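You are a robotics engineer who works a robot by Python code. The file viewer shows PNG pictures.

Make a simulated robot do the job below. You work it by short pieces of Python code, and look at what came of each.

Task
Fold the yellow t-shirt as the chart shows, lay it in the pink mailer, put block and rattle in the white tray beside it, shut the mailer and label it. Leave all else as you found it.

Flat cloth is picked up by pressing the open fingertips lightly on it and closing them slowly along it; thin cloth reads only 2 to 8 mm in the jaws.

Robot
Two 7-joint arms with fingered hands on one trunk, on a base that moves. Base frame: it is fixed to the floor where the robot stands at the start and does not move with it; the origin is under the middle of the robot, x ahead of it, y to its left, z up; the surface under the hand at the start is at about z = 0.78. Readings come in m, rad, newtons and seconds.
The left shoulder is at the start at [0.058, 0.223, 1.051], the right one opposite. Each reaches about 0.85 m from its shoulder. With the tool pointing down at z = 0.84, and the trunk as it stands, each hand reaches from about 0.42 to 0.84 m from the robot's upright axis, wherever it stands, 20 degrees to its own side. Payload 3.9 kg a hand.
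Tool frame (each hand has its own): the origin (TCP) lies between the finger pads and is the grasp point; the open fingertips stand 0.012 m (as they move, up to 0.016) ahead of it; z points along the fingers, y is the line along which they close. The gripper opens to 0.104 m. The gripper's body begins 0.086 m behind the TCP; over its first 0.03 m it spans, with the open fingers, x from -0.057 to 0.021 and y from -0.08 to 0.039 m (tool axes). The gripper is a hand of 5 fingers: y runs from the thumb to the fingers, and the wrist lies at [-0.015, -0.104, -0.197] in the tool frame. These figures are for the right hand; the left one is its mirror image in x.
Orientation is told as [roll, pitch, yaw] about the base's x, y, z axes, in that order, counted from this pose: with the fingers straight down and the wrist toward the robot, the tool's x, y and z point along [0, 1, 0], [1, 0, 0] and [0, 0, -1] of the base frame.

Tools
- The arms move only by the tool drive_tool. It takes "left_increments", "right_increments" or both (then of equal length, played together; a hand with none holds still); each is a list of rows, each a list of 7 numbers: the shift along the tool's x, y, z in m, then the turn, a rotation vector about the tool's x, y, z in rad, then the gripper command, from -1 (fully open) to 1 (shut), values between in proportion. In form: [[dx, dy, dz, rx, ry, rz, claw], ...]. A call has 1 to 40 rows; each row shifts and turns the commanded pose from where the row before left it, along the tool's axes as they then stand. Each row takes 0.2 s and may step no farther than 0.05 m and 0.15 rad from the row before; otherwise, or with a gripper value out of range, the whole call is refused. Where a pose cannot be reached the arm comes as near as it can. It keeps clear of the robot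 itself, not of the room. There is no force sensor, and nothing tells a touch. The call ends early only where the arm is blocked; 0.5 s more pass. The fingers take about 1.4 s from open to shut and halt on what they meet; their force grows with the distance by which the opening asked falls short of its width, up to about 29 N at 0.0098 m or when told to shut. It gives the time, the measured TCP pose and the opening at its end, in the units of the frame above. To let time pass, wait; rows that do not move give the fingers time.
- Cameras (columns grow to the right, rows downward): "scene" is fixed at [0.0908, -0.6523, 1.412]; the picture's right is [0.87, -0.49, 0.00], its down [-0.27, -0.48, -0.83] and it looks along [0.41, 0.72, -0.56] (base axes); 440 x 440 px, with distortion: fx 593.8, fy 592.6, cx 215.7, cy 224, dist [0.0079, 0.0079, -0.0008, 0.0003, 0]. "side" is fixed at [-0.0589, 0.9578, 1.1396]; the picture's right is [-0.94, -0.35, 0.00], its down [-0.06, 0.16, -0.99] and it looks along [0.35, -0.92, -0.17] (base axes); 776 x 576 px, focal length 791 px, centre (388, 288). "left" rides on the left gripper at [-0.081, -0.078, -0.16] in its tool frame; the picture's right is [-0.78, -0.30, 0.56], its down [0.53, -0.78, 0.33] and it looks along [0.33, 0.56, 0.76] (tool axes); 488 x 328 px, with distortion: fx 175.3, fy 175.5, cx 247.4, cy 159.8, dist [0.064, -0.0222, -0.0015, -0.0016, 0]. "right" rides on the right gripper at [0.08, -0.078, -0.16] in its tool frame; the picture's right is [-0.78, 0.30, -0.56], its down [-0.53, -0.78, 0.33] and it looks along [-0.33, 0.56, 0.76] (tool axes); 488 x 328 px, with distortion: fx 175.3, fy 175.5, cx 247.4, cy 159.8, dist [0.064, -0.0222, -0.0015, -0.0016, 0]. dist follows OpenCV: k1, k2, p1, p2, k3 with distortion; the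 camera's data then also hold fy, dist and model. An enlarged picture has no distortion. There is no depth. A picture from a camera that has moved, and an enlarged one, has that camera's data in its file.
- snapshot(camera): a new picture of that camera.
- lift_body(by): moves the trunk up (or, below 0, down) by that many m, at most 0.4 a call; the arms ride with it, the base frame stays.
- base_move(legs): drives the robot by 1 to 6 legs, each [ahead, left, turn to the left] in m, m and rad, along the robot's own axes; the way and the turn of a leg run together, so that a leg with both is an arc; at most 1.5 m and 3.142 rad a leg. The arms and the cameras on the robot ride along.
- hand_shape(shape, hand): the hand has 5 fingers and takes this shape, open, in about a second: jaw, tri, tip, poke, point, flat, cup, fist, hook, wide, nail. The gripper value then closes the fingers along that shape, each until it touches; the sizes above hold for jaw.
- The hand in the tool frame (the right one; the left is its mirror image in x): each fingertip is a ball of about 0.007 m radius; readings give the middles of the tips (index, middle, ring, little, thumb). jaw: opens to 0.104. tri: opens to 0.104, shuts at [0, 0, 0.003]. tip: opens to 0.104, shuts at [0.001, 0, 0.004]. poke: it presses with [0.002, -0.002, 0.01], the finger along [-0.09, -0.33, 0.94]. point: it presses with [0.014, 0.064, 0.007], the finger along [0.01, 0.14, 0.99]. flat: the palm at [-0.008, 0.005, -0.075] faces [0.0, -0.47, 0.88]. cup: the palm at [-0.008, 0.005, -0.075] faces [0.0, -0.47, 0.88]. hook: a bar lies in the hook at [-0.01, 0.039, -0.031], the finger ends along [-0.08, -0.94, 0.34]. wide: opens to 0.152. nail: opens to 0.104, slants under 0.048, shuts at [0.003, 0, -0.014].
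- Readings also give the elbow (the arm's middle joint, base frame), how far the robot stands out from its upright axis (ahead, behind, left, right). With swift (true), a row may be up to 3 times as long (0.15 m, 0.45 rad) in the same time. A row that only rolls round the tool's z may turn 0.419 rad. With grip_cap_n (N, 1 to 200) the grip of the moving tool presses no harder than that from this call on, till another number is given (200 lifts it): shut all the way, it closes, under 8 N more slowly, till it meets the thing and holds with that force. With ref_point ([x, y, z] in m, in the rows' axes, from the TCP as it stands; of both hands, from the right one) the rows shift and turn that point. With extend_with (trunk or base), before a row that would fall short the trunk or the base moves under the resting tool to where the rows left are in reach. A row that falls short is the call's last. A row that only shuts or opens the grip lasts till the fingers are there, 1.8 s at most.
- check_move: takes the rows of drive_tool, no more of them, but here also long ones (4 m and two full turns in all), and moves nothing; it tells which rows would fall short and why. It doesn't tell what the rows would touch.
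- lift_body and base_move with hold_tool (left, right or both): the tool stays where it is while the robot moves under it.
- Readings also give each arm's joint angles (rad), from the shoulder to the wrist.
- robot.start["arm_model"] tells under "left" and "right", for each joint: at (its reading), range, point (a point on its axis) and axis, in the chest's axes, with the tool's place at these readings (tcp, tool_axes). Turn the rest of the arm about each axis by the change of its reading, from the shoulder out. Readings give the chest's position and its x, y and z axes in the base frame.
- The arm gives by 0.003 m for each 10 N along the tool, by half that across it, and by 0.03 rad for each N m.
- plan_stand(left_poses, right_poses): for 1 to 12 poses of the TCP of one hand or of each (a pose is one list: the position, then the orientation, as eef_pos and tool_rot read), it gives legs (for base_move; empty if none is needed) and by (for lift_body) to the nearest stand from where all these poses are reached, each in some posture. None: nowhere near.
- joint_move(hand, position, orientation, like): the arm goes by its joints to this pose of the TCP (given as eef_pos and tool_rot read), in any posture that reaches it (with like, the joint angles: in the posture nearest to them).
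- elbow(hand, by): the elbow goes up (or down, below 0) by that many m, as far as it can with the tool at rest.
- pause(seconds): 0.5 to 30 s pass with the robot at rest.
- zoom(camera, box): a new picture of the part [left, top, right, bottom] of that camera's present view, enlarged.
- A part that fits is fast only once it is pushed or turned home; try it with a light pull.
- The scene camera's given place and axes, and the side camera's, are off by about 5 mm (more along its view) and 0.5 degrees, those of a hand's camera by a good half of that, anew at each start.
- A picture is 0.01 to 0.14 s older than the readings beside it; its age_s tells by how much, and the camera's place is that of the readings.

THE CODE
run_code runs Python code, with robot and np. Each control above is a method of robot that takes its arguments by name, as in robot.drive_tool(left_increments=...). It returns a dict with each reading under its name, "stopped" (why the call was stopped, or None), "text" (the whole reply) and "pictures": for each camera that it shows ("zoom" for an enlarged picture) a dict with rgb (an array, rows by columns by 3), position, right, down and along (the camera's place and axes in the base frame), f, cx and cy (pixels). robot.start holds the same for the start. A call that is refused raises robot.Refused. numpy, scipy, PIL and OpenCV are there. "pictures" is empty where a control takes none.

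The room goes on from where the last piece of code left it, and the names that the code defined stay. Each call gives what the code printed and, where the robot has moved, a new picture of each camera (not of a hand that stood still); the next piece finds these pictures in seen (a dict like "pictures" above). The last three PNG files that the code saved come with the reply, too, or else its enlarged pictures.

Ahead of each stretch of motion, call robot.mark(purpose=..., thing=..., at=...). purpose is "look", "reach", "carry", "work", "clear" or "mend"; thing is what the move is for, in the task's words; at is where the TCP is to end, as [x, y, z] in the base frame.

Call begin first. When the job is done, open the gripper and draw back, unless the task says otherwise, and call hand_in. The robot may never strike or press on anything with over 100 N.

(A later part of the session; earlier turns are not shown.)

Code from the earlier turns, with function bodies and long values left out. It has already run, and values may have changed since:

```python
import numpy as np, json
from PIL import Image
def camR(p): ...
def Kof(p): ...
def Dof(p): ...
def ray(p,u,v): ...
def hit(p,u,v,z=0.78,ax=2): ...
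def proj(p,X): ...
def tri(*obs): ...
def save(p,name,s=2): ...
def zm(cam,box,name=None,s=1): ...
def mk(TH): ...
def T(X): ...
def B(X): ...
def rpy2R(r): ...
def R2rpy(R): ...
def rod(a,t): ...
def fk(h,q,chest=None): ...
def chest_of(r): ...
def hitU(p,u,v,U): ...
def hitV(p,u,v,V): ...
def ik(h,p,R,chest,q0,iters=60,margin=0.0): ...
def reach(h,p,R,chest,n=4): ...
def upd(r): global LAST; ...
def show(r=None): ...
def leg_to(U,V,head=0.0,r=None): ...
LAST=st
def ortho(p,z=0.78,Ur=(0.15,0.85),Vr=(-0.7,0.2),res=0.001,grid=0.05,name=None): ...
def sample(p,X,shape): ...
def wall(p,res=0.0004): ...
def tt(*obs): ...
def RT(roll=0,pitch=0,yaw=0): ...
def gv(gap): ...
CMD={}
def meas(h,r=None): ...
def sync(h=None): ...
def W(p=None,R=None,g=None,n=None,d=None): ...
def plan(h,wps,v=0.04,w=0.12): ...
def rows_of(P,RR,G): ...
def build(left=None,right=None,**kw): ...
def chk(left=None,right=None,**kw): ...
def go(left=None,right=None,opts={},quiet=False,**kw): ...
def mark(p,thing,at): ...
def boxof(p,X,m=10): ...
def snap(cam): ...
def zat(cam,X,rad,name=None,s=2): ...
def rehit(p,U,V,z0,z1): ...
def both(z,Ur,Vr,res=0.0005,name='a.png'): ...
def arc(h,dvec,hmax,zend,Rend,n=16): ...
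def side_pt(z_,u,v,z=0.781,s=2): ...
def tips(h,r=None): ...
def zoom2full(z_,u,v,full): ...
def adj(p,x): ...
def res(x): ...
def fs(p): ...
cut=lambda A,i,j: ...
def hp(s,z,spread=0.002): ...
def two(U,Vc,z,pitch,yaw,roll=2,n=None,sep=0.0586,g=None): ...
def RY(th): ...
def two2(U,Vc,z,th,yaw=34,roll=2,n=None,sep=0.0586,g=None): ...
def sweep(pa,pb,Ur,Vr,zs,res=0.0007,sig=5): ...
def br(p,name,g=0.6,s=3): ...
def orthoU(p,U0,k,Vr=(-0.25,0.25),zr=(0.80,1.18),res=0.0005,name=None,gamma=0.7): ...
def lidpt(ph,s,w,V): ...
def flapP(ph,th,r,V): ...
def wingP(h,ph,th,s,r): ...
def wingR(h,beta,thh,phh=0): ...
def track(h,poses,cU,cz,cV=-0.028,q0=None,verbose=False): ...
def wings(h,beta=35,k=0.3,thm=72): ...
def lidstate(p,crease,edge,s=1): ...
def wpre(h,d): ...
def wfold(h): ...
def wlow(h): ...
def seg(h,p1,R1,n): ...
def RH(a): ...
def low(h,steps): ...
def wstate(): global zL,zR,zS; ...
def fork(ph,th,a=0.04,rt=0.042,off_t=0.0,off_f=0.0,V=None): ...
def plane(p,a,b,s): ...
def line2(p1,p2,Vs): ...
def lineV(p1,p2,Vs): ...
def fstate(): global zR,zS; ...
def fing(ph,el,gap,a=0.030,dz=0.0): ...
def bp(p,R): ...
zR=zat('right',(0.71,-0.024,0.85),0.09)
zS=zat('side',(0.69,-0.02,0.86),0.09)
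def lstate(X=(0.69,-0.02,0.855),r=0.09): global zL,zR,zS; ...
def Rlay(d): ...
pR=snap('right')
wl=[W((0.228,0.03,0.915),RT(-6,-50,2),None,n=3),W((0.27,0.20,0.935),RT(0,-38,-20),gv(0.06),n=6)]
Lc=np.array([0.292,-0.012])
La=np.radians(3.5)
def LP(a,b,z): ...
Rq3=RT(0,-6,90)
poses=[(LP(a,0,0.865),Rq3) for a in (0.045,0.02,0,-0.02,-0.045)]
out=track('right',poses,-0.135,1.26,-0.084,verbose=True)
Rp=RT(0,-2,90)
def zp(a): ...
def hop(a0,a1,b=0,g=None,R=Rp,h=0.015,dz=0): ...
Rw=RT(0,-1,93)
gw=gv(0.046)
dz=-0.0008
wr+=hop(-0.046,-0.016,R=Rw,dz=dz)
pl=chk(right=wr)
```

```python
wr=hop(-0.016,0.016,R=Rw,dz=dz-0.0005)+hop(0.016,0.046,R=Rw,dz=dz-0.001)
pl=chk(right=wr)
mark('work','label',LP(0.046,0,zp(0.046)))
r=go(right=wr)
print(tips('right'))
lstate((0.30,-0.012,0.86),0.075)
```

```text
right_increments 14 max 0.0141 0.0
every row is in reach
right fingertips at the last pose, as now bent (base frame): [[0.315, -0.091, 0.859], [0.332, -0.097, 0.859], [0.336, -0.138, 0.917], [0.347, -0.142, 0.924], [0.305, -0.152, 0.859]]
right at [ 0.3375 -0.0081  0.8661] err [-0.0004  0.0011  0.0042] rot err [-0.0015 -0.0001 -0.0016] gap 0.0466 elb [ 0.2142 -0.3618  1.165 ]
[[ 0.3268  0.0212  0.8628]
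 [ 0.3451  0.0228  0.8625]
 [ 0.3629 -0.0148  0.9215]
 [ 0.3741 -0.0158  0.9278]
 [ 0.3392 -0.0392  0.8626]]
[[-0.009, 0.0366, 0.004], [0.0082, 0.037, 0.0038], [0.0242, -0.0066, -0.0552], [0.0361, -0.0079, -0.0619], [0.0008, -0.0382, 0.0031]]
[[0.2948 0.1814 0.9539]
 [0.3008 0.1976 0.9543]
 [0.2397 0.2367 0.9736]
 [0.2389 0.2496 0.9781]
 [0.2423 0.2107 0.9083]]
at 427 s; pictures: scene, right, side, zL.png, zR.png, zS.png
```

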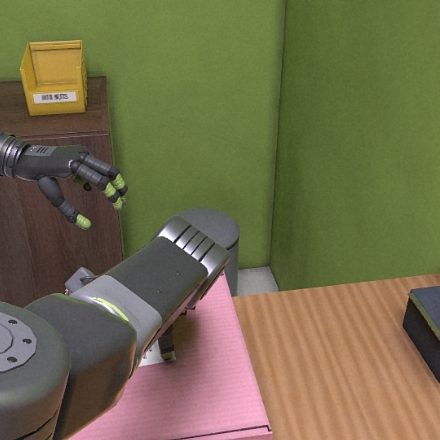

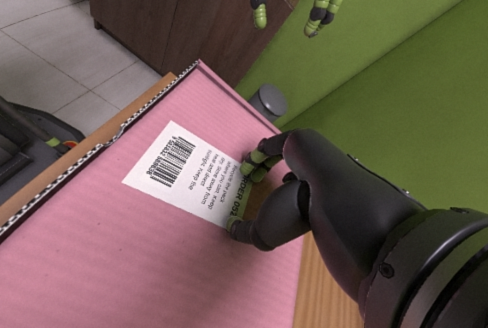

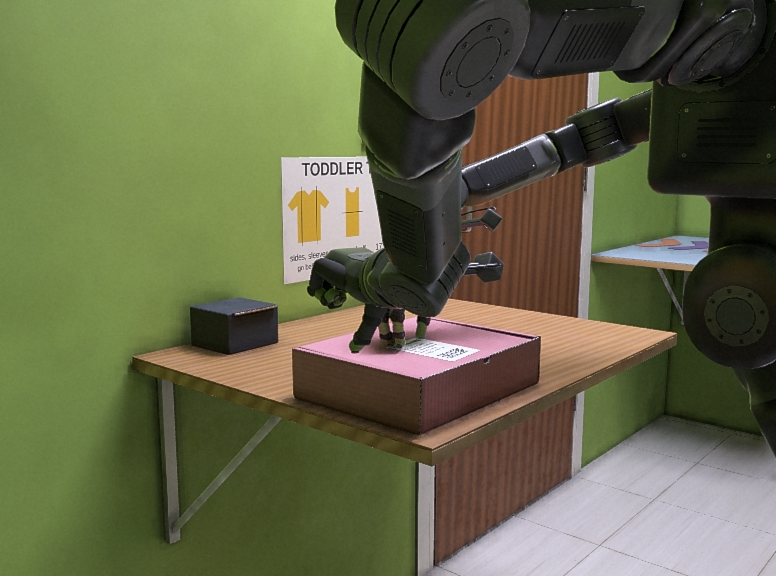

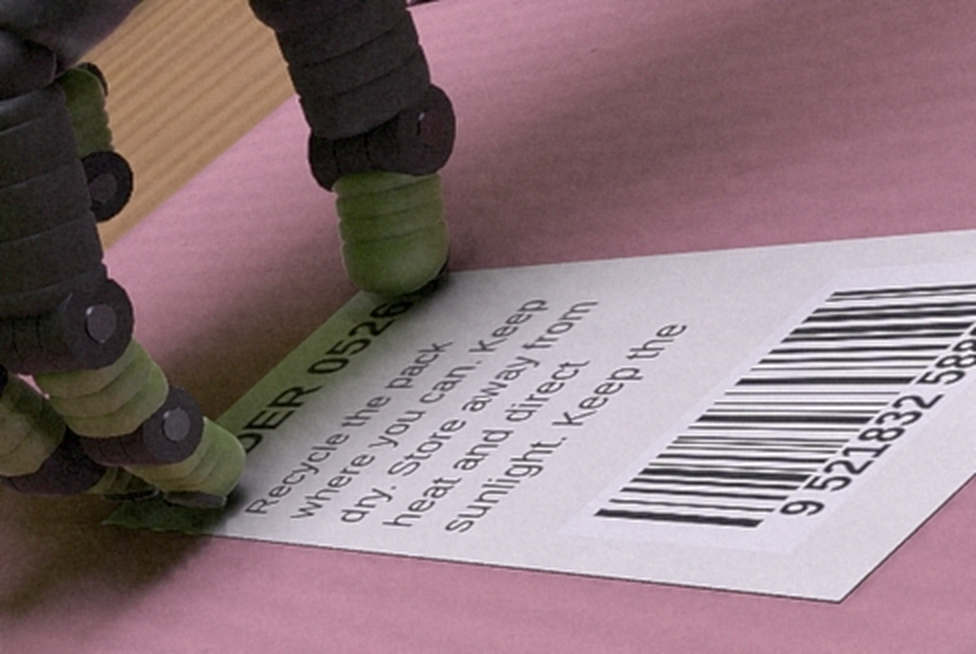

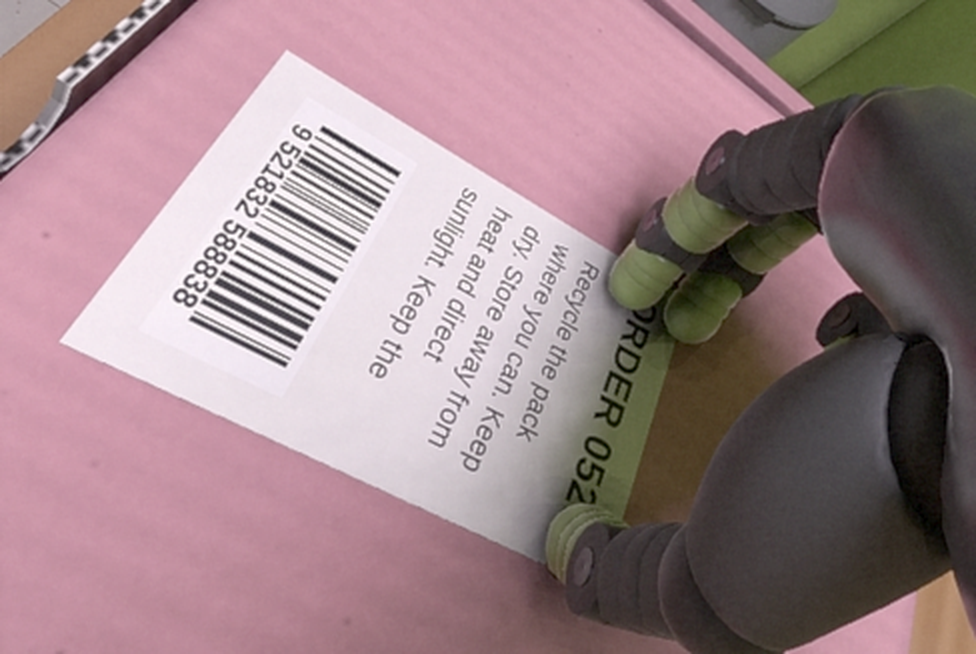

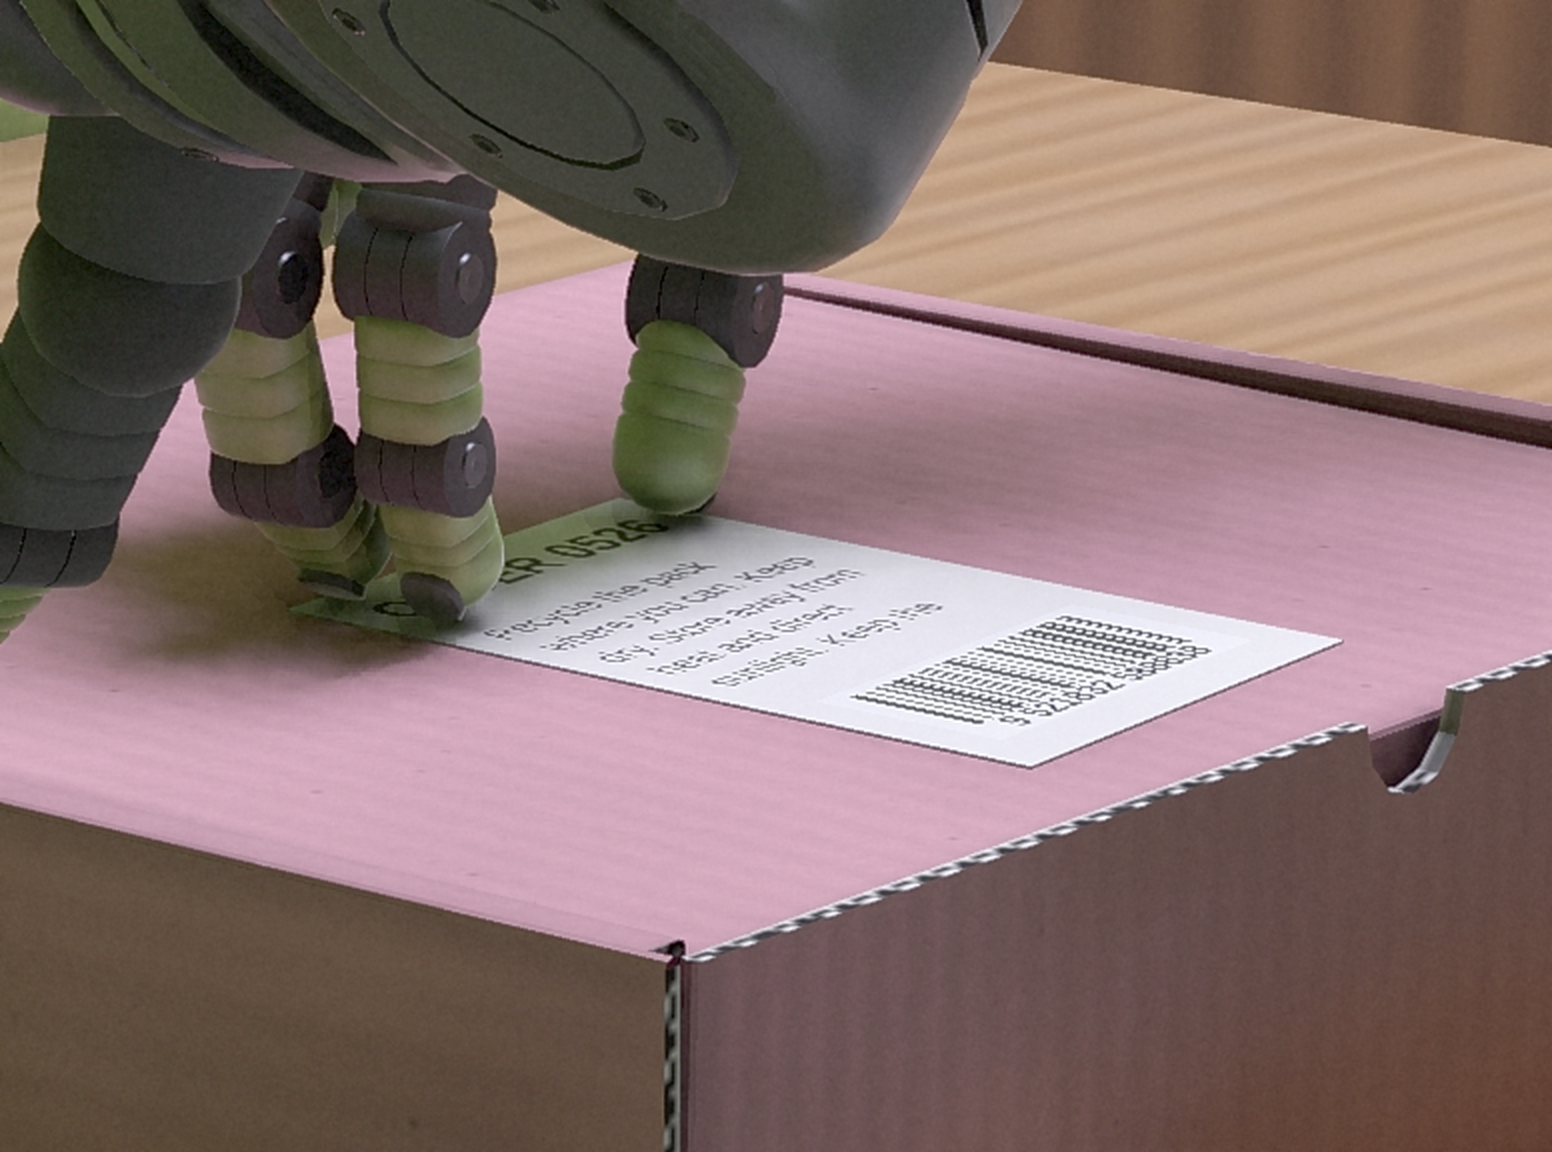

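```python
zS0=zat('side',(0.30,-0.012,0.86),0.075);zL0=zat('left',(0.30,-0.012,0.86),0.075)
mark('work','label',CMD['right'][0])
r=go(right=[W(None,RT(0,-1,85),None,n=3)])
print(tips('right'))
lstate((0.30,-0.012,0.86),0.075)
d=np.abs(zS['rgb'].astype(int)-zS0['rgb'].astype(int)).max(2) if zS['rgb'].shape==zS0['rgb'].shape else None
Image.fromarray(np.clip(d*4,0,255).astype(np.uint8)).resize((d.shape[1]*2,d.shape[0]*2)).save('d.png')
```

```text
right at [ 0.3395 -0.0085  0.8664] err [0.0015 0.0007 0.0045] rot err [-0.0078 -0.0034  0.004 ] gap 0.0451 elb [ 0.2178 -0.3659  1.182 ]
[[ 0.3328  0.0219  0.8629]
 [ 0.3512  0.021   0.8626]
 [ 0.3635 -0.0182  0.9219]
 [ 0.3745 -0.0207  0.9283]
 [ 0.3386 -0.0395  0.8628]]
[[-0.009, 0.0366, 0.004], [0.0082, 0.037, 0.0038], [0.0242, -0.0066, -0.0552], [0.0361, -0.0079, -0.0619], [0.0008, -0.0382, 0.0031]]
[[0.2954 0.1813 0.9535]
 [0.3014 0.1974 0.9539]
 [0.2403 0.2366 0.9732]
 [0.2395 0.2495 0.9777]
 [0.2429 0.2106 0.9079]]
at 429 s; pictures: scene, right, side, zR.png, zS.png, d.png
```

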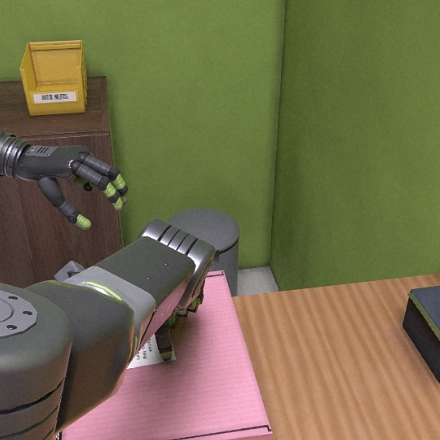

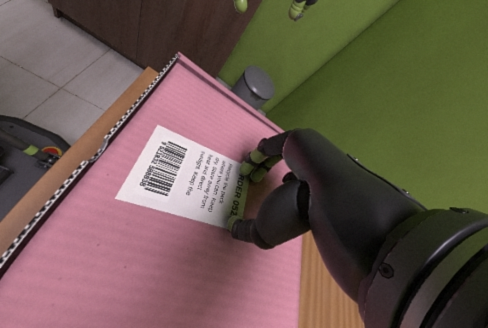

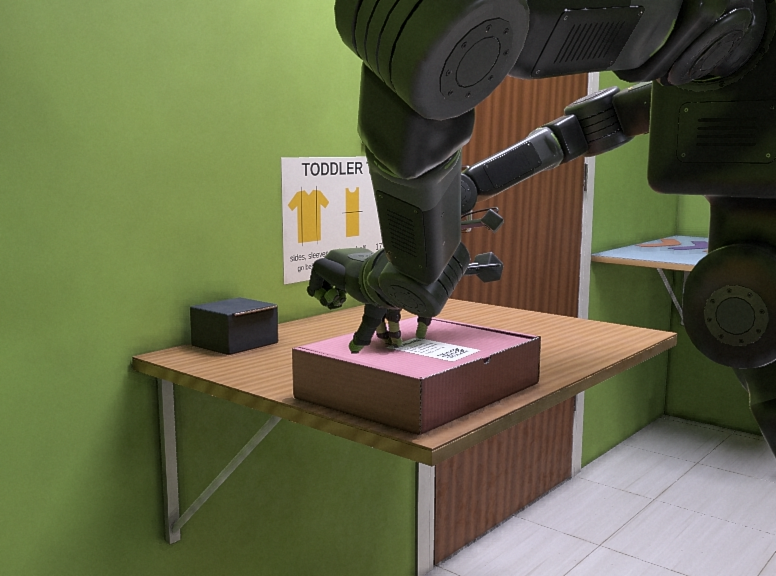

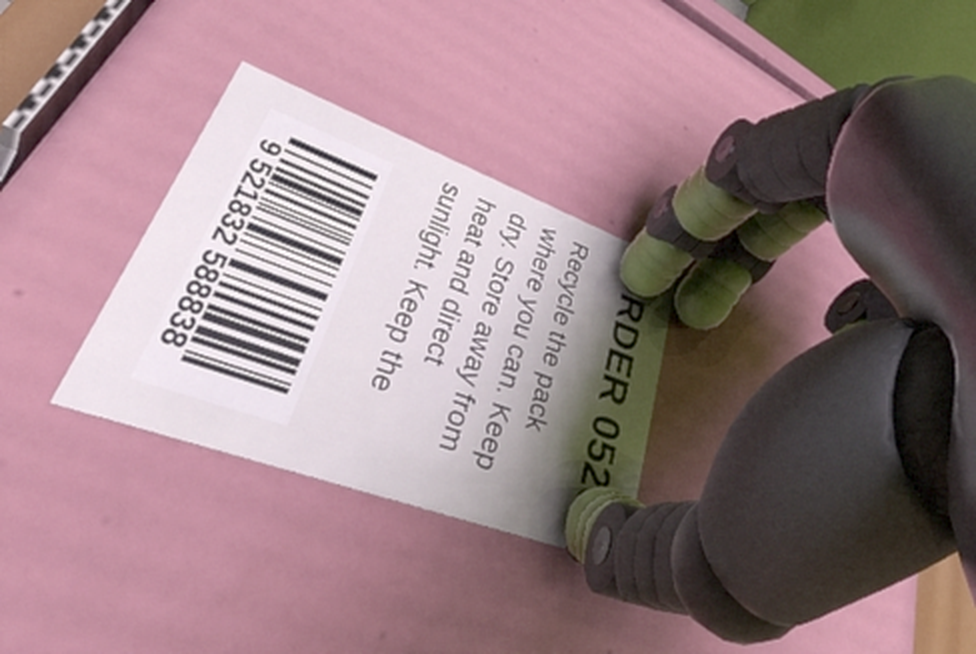

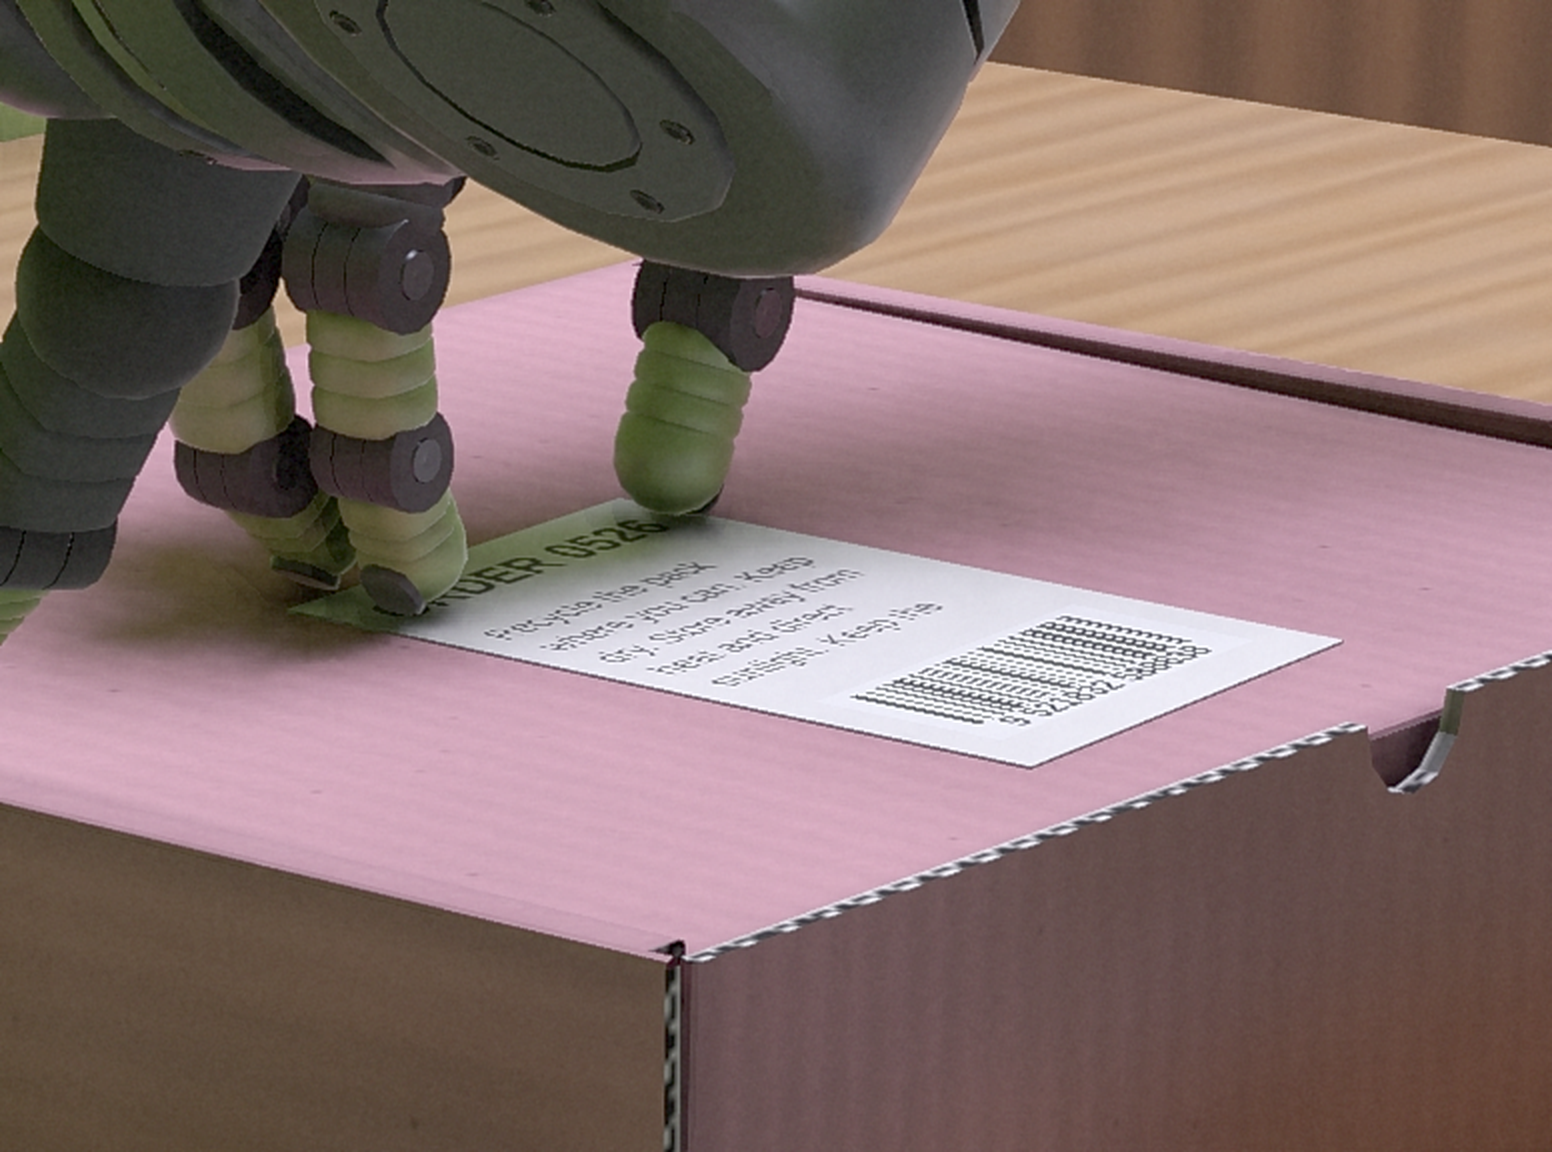

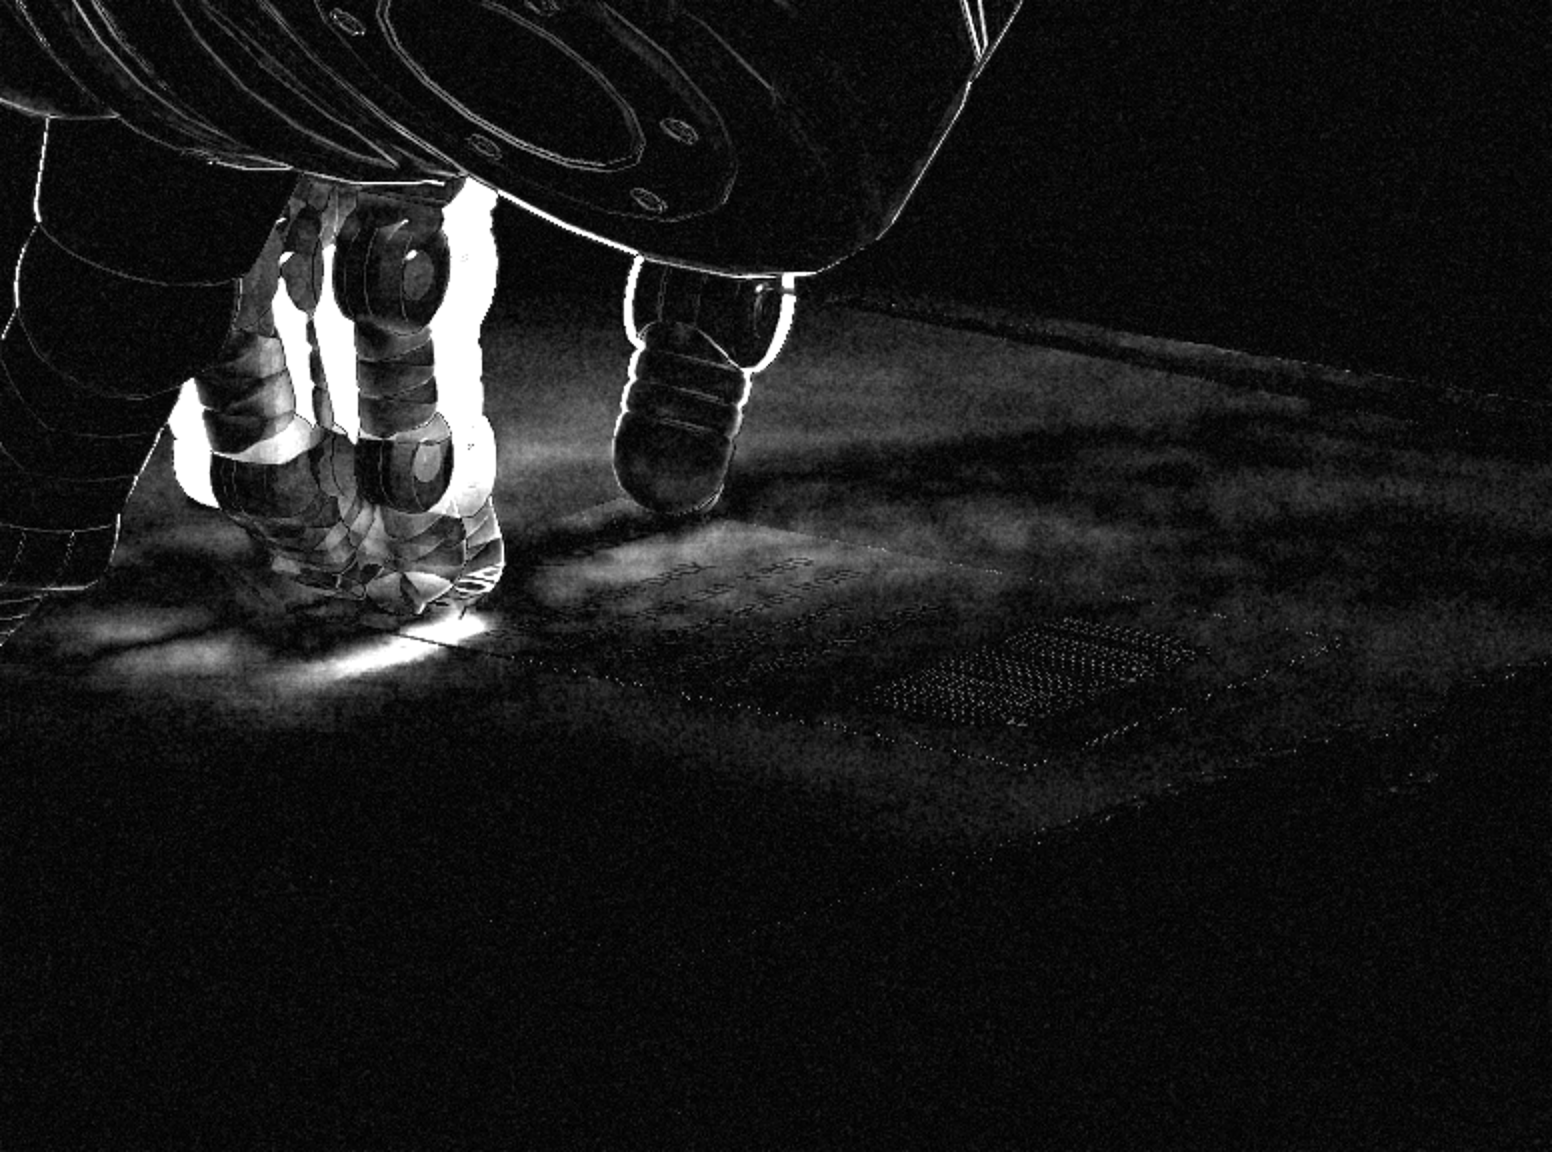

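```python
z1=zat('side',(0.338,0.022,0.857),0.03);br(z1,'a.png',0.5,2)
z2=zat('left',(0.338,0.022,0.857),0.028);br(z2,'b.png',0.45,2)
z3=zat('left',(0.338,-0.04,0.857),0.028);br(z3,'c.png',0.45,2)
print(np.round(LAST['right_fingertips'],4))
```

```text
[[ 0.0092  0.0297  0.0038]
 [-0.0092  0.0304  0.0041]
 [-0.025  -0.0071 -0.0555]
 [-0.0362 -0.0086 -0.0618]
 [-0.0017 -0.031   0.0033]]
at 429 s; pictures: a.png, b.png, c.png
```

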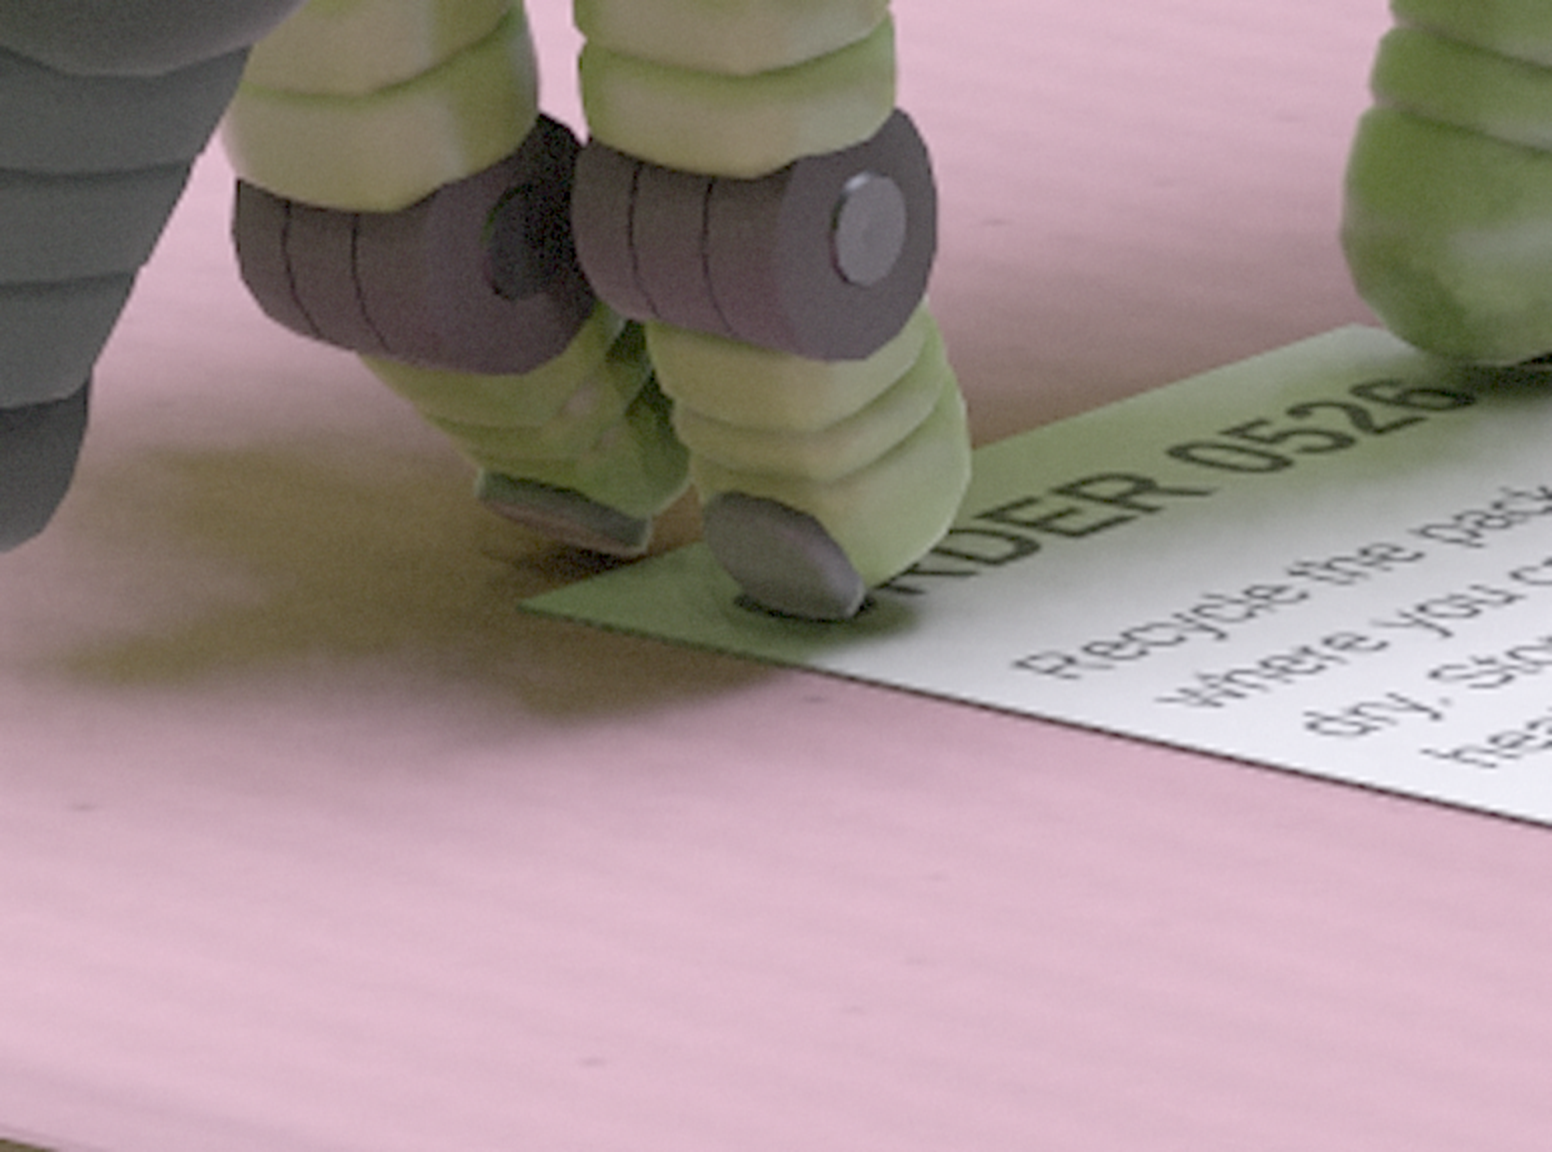

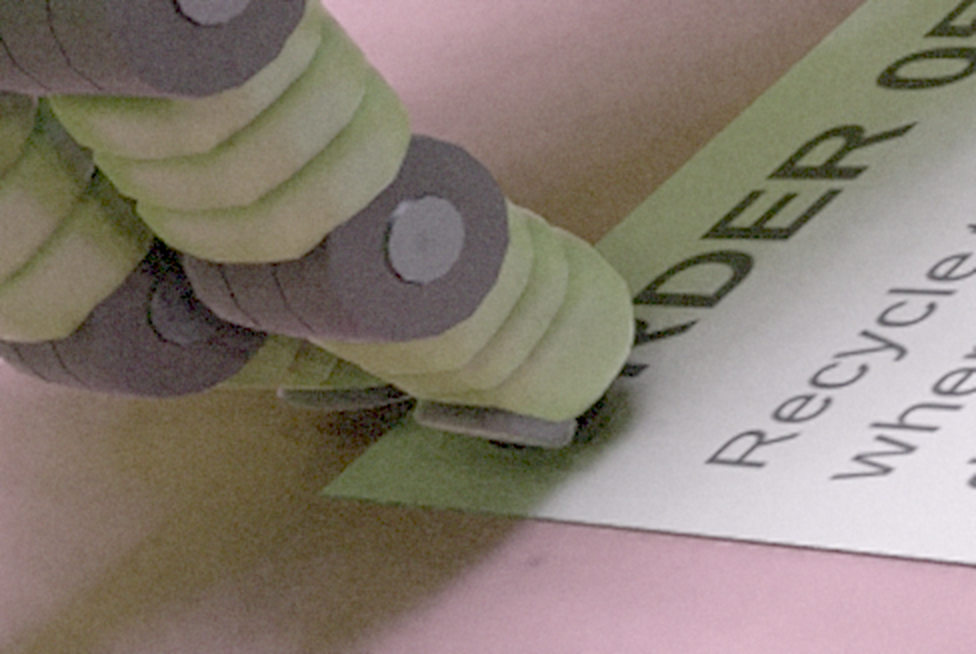

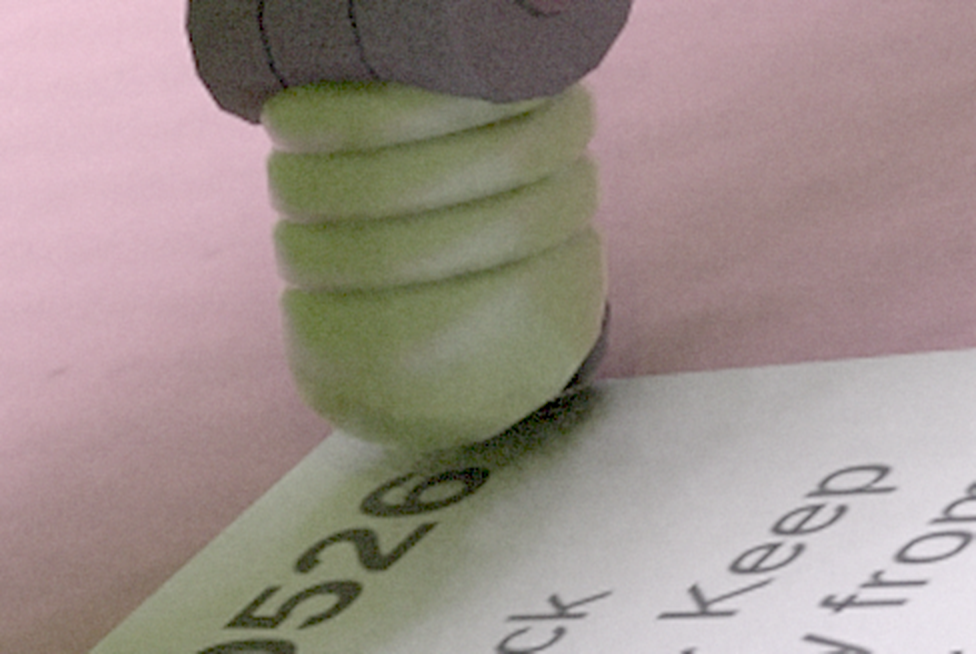

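```python
pr=CMD['right'][0]
wr=[W(pr+[0,-0.003,0.035],RT(0,-2,83),gv(0.055),n=3),W((0.32,-0.27,1.01),RT(0,-20,45),-1,n=9)]
wl=[W((0.285,0.26,0.985),RT(0,-32,-22),-1,n=8)]
pl=chk(left=wl,right=wr)
for h in pl: track(h,list(zip(*pl[h][:2]))[::3],-0.135,1.26,-0.084,verbose=True)
```

```text
left_increments 12 max 0.0099 0.014
right_increments 12 max 0.0496 0.081
every row is in reach
left fingertips at the last pose, as now bent (base frame): [[0.374, 0.119, 1.001], [0.385, 0.132, 1.001], [0.345, 0.19, 1.027], [0.349, 0.202, 1.033], [0.332, 0.169, 0.962]]
right fingertips at the last pose, as now bent (base frame): [[0.232, -0.341, 1.017], [0.24, -0.358, 1.017], [0.197, -0.395, 1.06], [0.199, -0.408, 1.066], [0.185, -0.376, 0.997]]
[0.27  0.2   0.935] e 0.0000 q [ 0.8   1.47 -1.73  2.18 -1.17 -0.67  2.32] elb [-0.06  0.46  1.22] wr [0.08 0.28 1.03]
[0.276 0.222 0.954] e 0.0000 q [ 0.86  1.56 -1.69  2.18 -1.14 -0.53  2.36] elb [-0.08  0.47  1.24] wr [0.09 0.31 1.05]
[0.281 0.245 0.972] e 0.0000 q [ 0.91  1.63 -1.64  2.17 -1.14 -0.37  2.42] elb [-0.1   0.47  1.26] wr [0.1  0.33 1.08]
[0.285 0.26  0.985] e 0.0001 q [ 0.94  1.67 -1.61  2.15 -1.16 -0.27  2.47] elb [-0.11  0.47  1.27] wr [0.11 0.35 1.1 ]
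[0.285 0.26  0.985] e 0.0001 q [ 0.94  1.67 -1.61  2.15 -1.16 -0.27  2.47] elb [-0.11  0.47  1.27] wr [0.11 0.35 1.1 ]
[ 0.338 -0.009  0.862] e 0.0001 q [ 1.33  0.24 -1.87  1.33  1.78 -0.57 -0.58] elb [ 0.21 -0.36  1.18] wr [ 0.34 -0.12  1.06]
[ 0.338 -0.012  0.897] e 0.0000 q [ 1.4   0.28 -1.88  1.43  1.76 -0.56 -0.46] elb [ 0.22 -0.38  1.2 ] wr [ 0.34 -0.12  1.09]
[ 0.336 -0.048  0.933] e 0.0000 q [ 1.56  0.44 -2.03  1.71  1.32 -0.33  0.19] elb [ 0.21 -0.43  1.25] wr [ 0.3  -0.18  1.11]
[ 0.329 -0.138  0.971] e 0.0002 q [ 1.51  0.81 -1.91  1.98  0.9  -0.4   0.56] elb [ 0.14 -0.53  1.24] wr [ 0.26 -0.27  1.14]
[ 0.32 -0.27  1.01] e 0.0000 q [ 1.61  1.25 -1.99  2.13  0.99 -0.28  0.44] elb [ 0.02 -0.61  1.26] wr [ 0.21 -0.4   1.16]
at 429 s; pictures: scene, side
```

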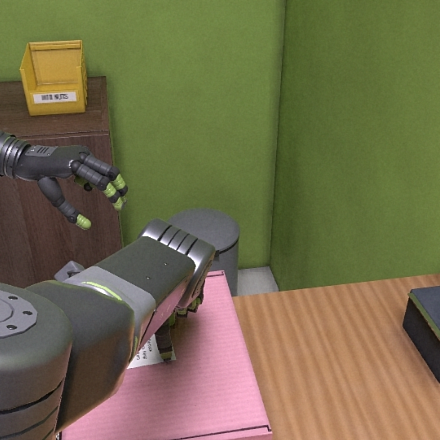

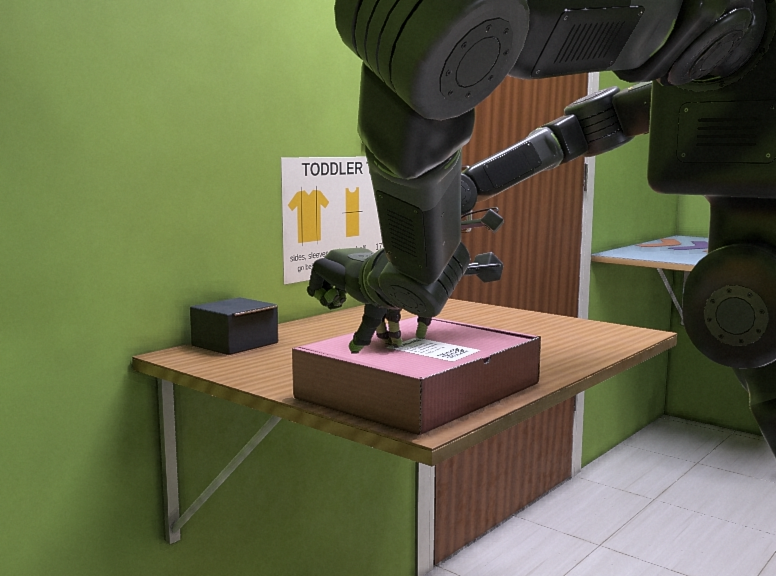

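```python
wr=[W(pr+[0,-0.003,0.035],RT(0,-2,83),gv(0.055),n=3),W((0.32,-0.26,1.01),RT(0,-20,45),-1,n=10)]
mark('clear','mailer',(0.32,-0.26,1.01))
r=go(left=wl,right=wr)
zS=zat('side',(0.33,-0.02,0.83),0.16);br(zS,'a.png',0.7,2)
zR=zat('right',(0.33,-0.02,0.85),0.17);br(zR,'b.png',0.8,2)
zL=zat('left',(0.30,-0.01,0.85),0.12);br(zL,'c.png',0.7,2)
show()
```

```text
left at [0.2832 0.2597 0.9846] err [-0.0018 -0.0003 -0.0004] rot err [ 0.0011 -0.0064  0.0057] gap 0.098 elb [-0.1076  0.4672  1.269 ]
right at [ 0.318  -0.2598  1.0103] err [-0.002   0.0002  0.0003] rot err [-0.0006 -0.0034  0.0011] gap 0.1006 elb [ 0.0256 -0.6115  1.245 ]
left T [0.2832 0.2597 0.9846] rot [ 0.004 -0.564 -0.726] gap 0.098 elb [-0.1076  0.4672  1.269 ] q [0.916, 1.674, -1.59, 2.157, -1.176, -0.295, 2.484]
right T [ 0.318  -0.2598  1.0103] rot [-0.003 -0.351  0.442] gap 0.1006 elb [ 0.0256 -0.6115  1.245 ] q [1.487, 1.25, -1.838, 2.161, 0.93, -0.337, 0.483]
base T [-0.1065 -0.0869] 0.20484340652584654 chest [-0.136  -0.0836  1.2604] trunk [-0.374, 0.017] t 432.5
at 435 s; pictures: scene, right, left, side, a.png, b.png, c.png
```

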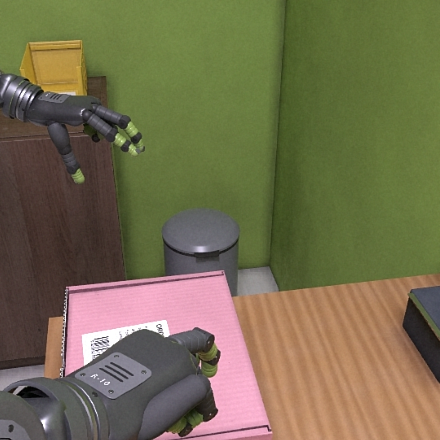

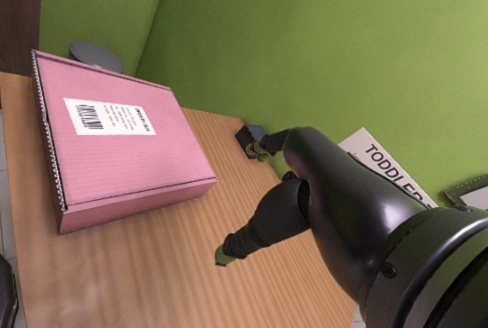

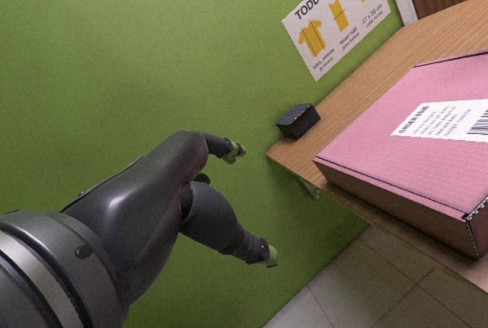

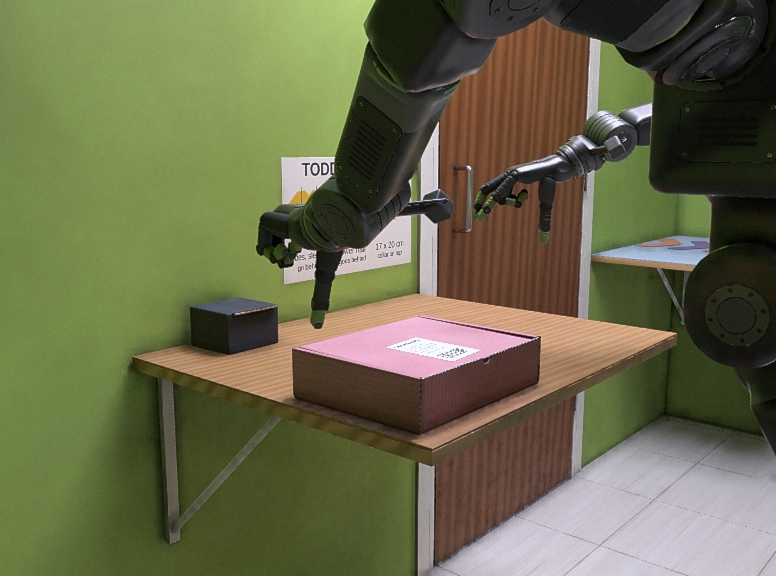

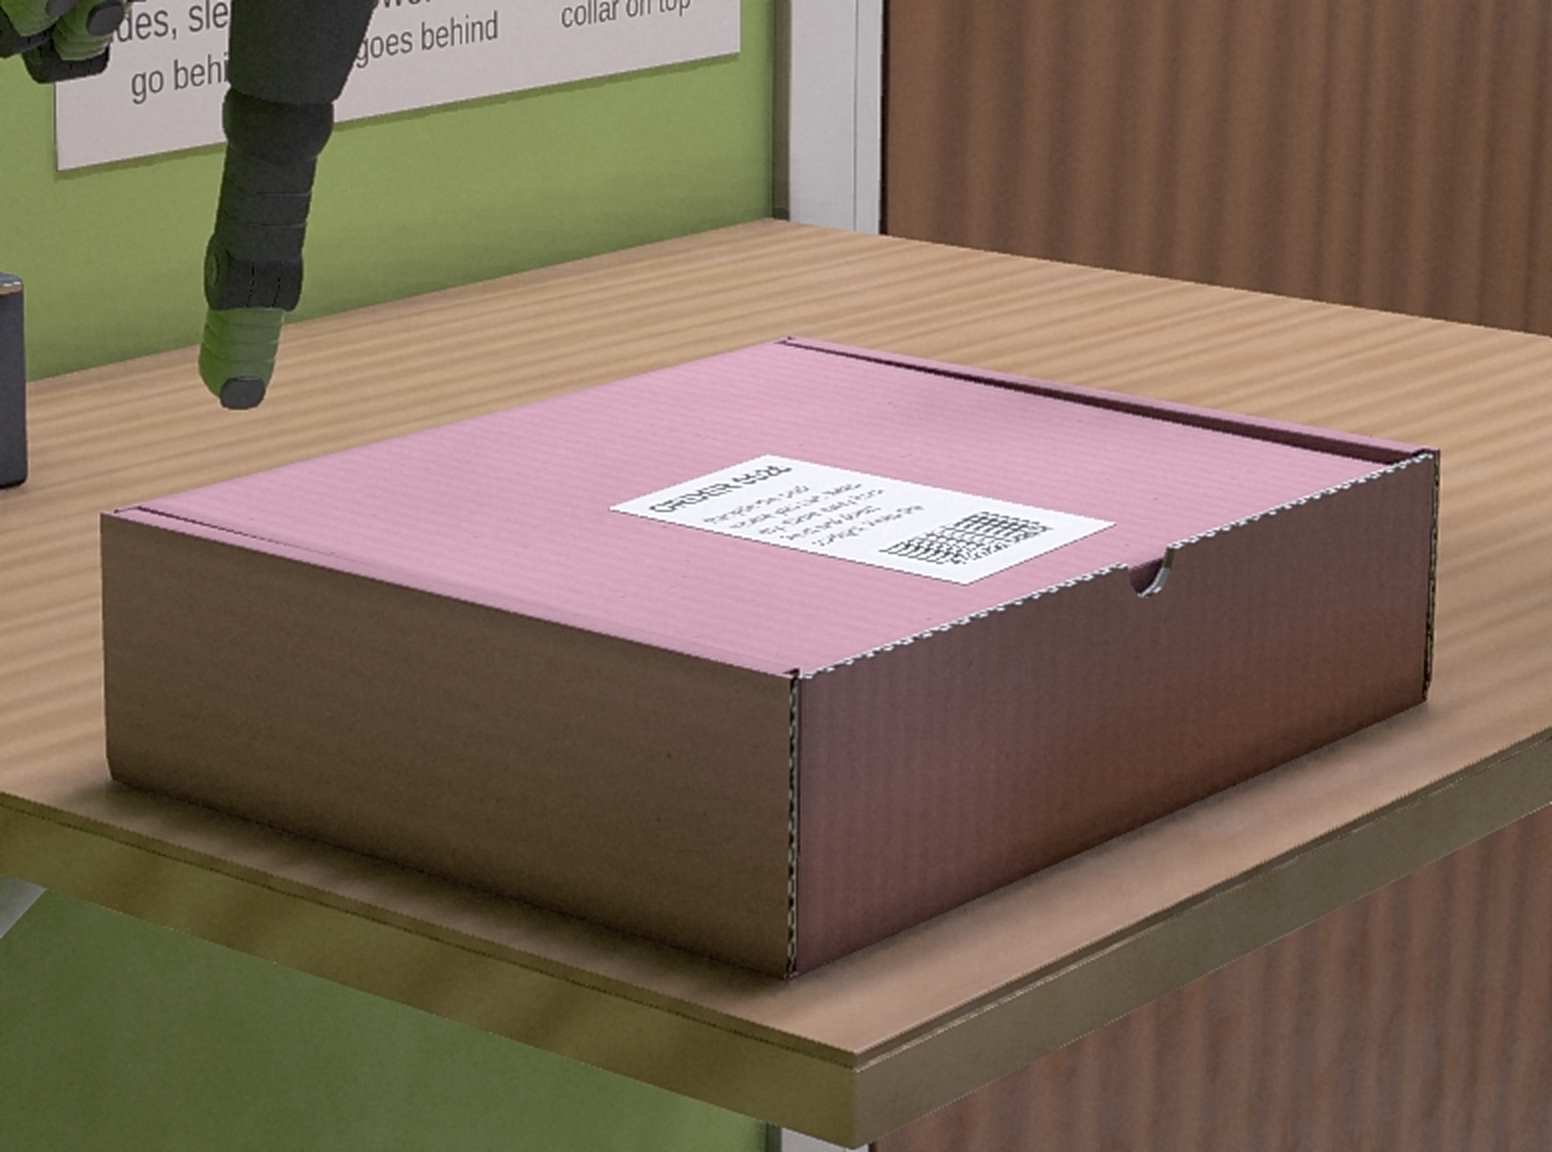

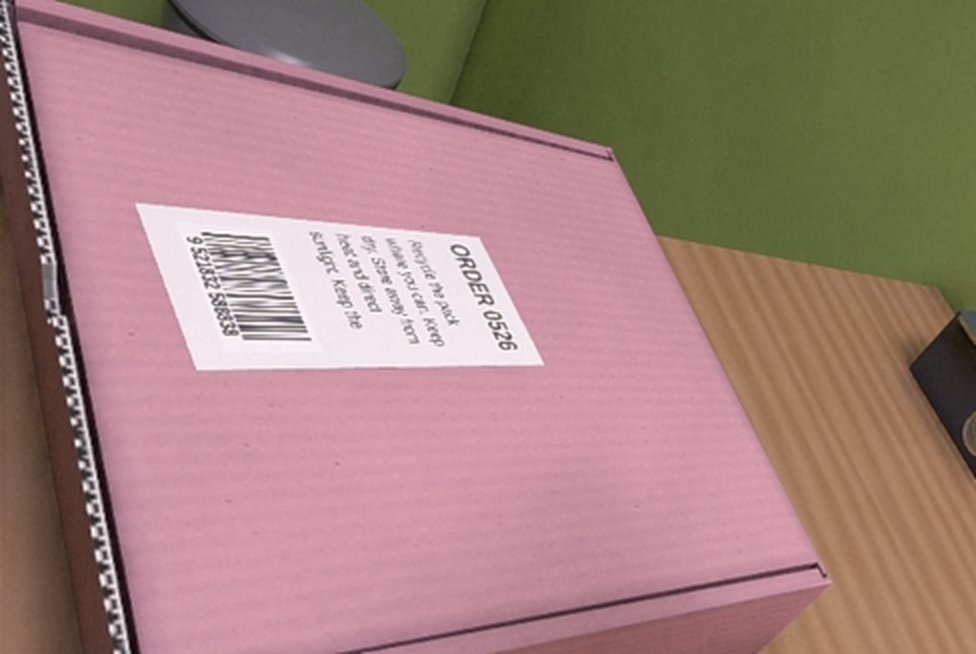

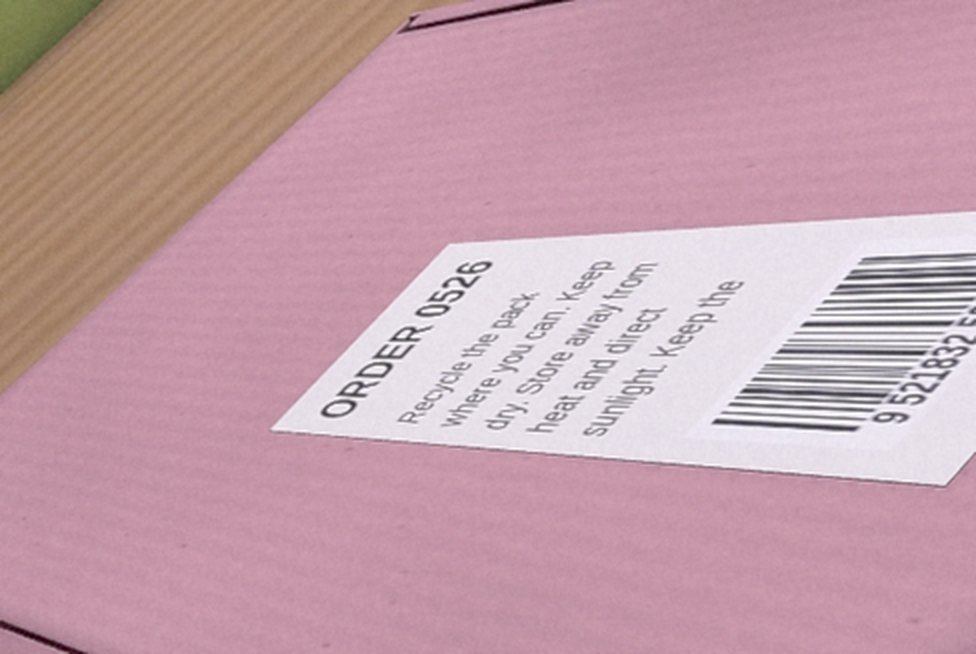

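```python
s0=robot.start['pictures'];s1=snap('side');c1=snap('scene')
Image.fromarray(np.hstack([s0['side']['rgb'],s1['rgb']])).save('a.png')
Image.fromarray(np.hstack([s0['scene']['rgb'],c1['rgb']])).resize((1320,660)).save('b.png')
z=zm('side',[335,90,425,157]);br(z,'c.png',0.8,1)
```

```text
at 438 s; pictures: a.png, b.png, c.png
```

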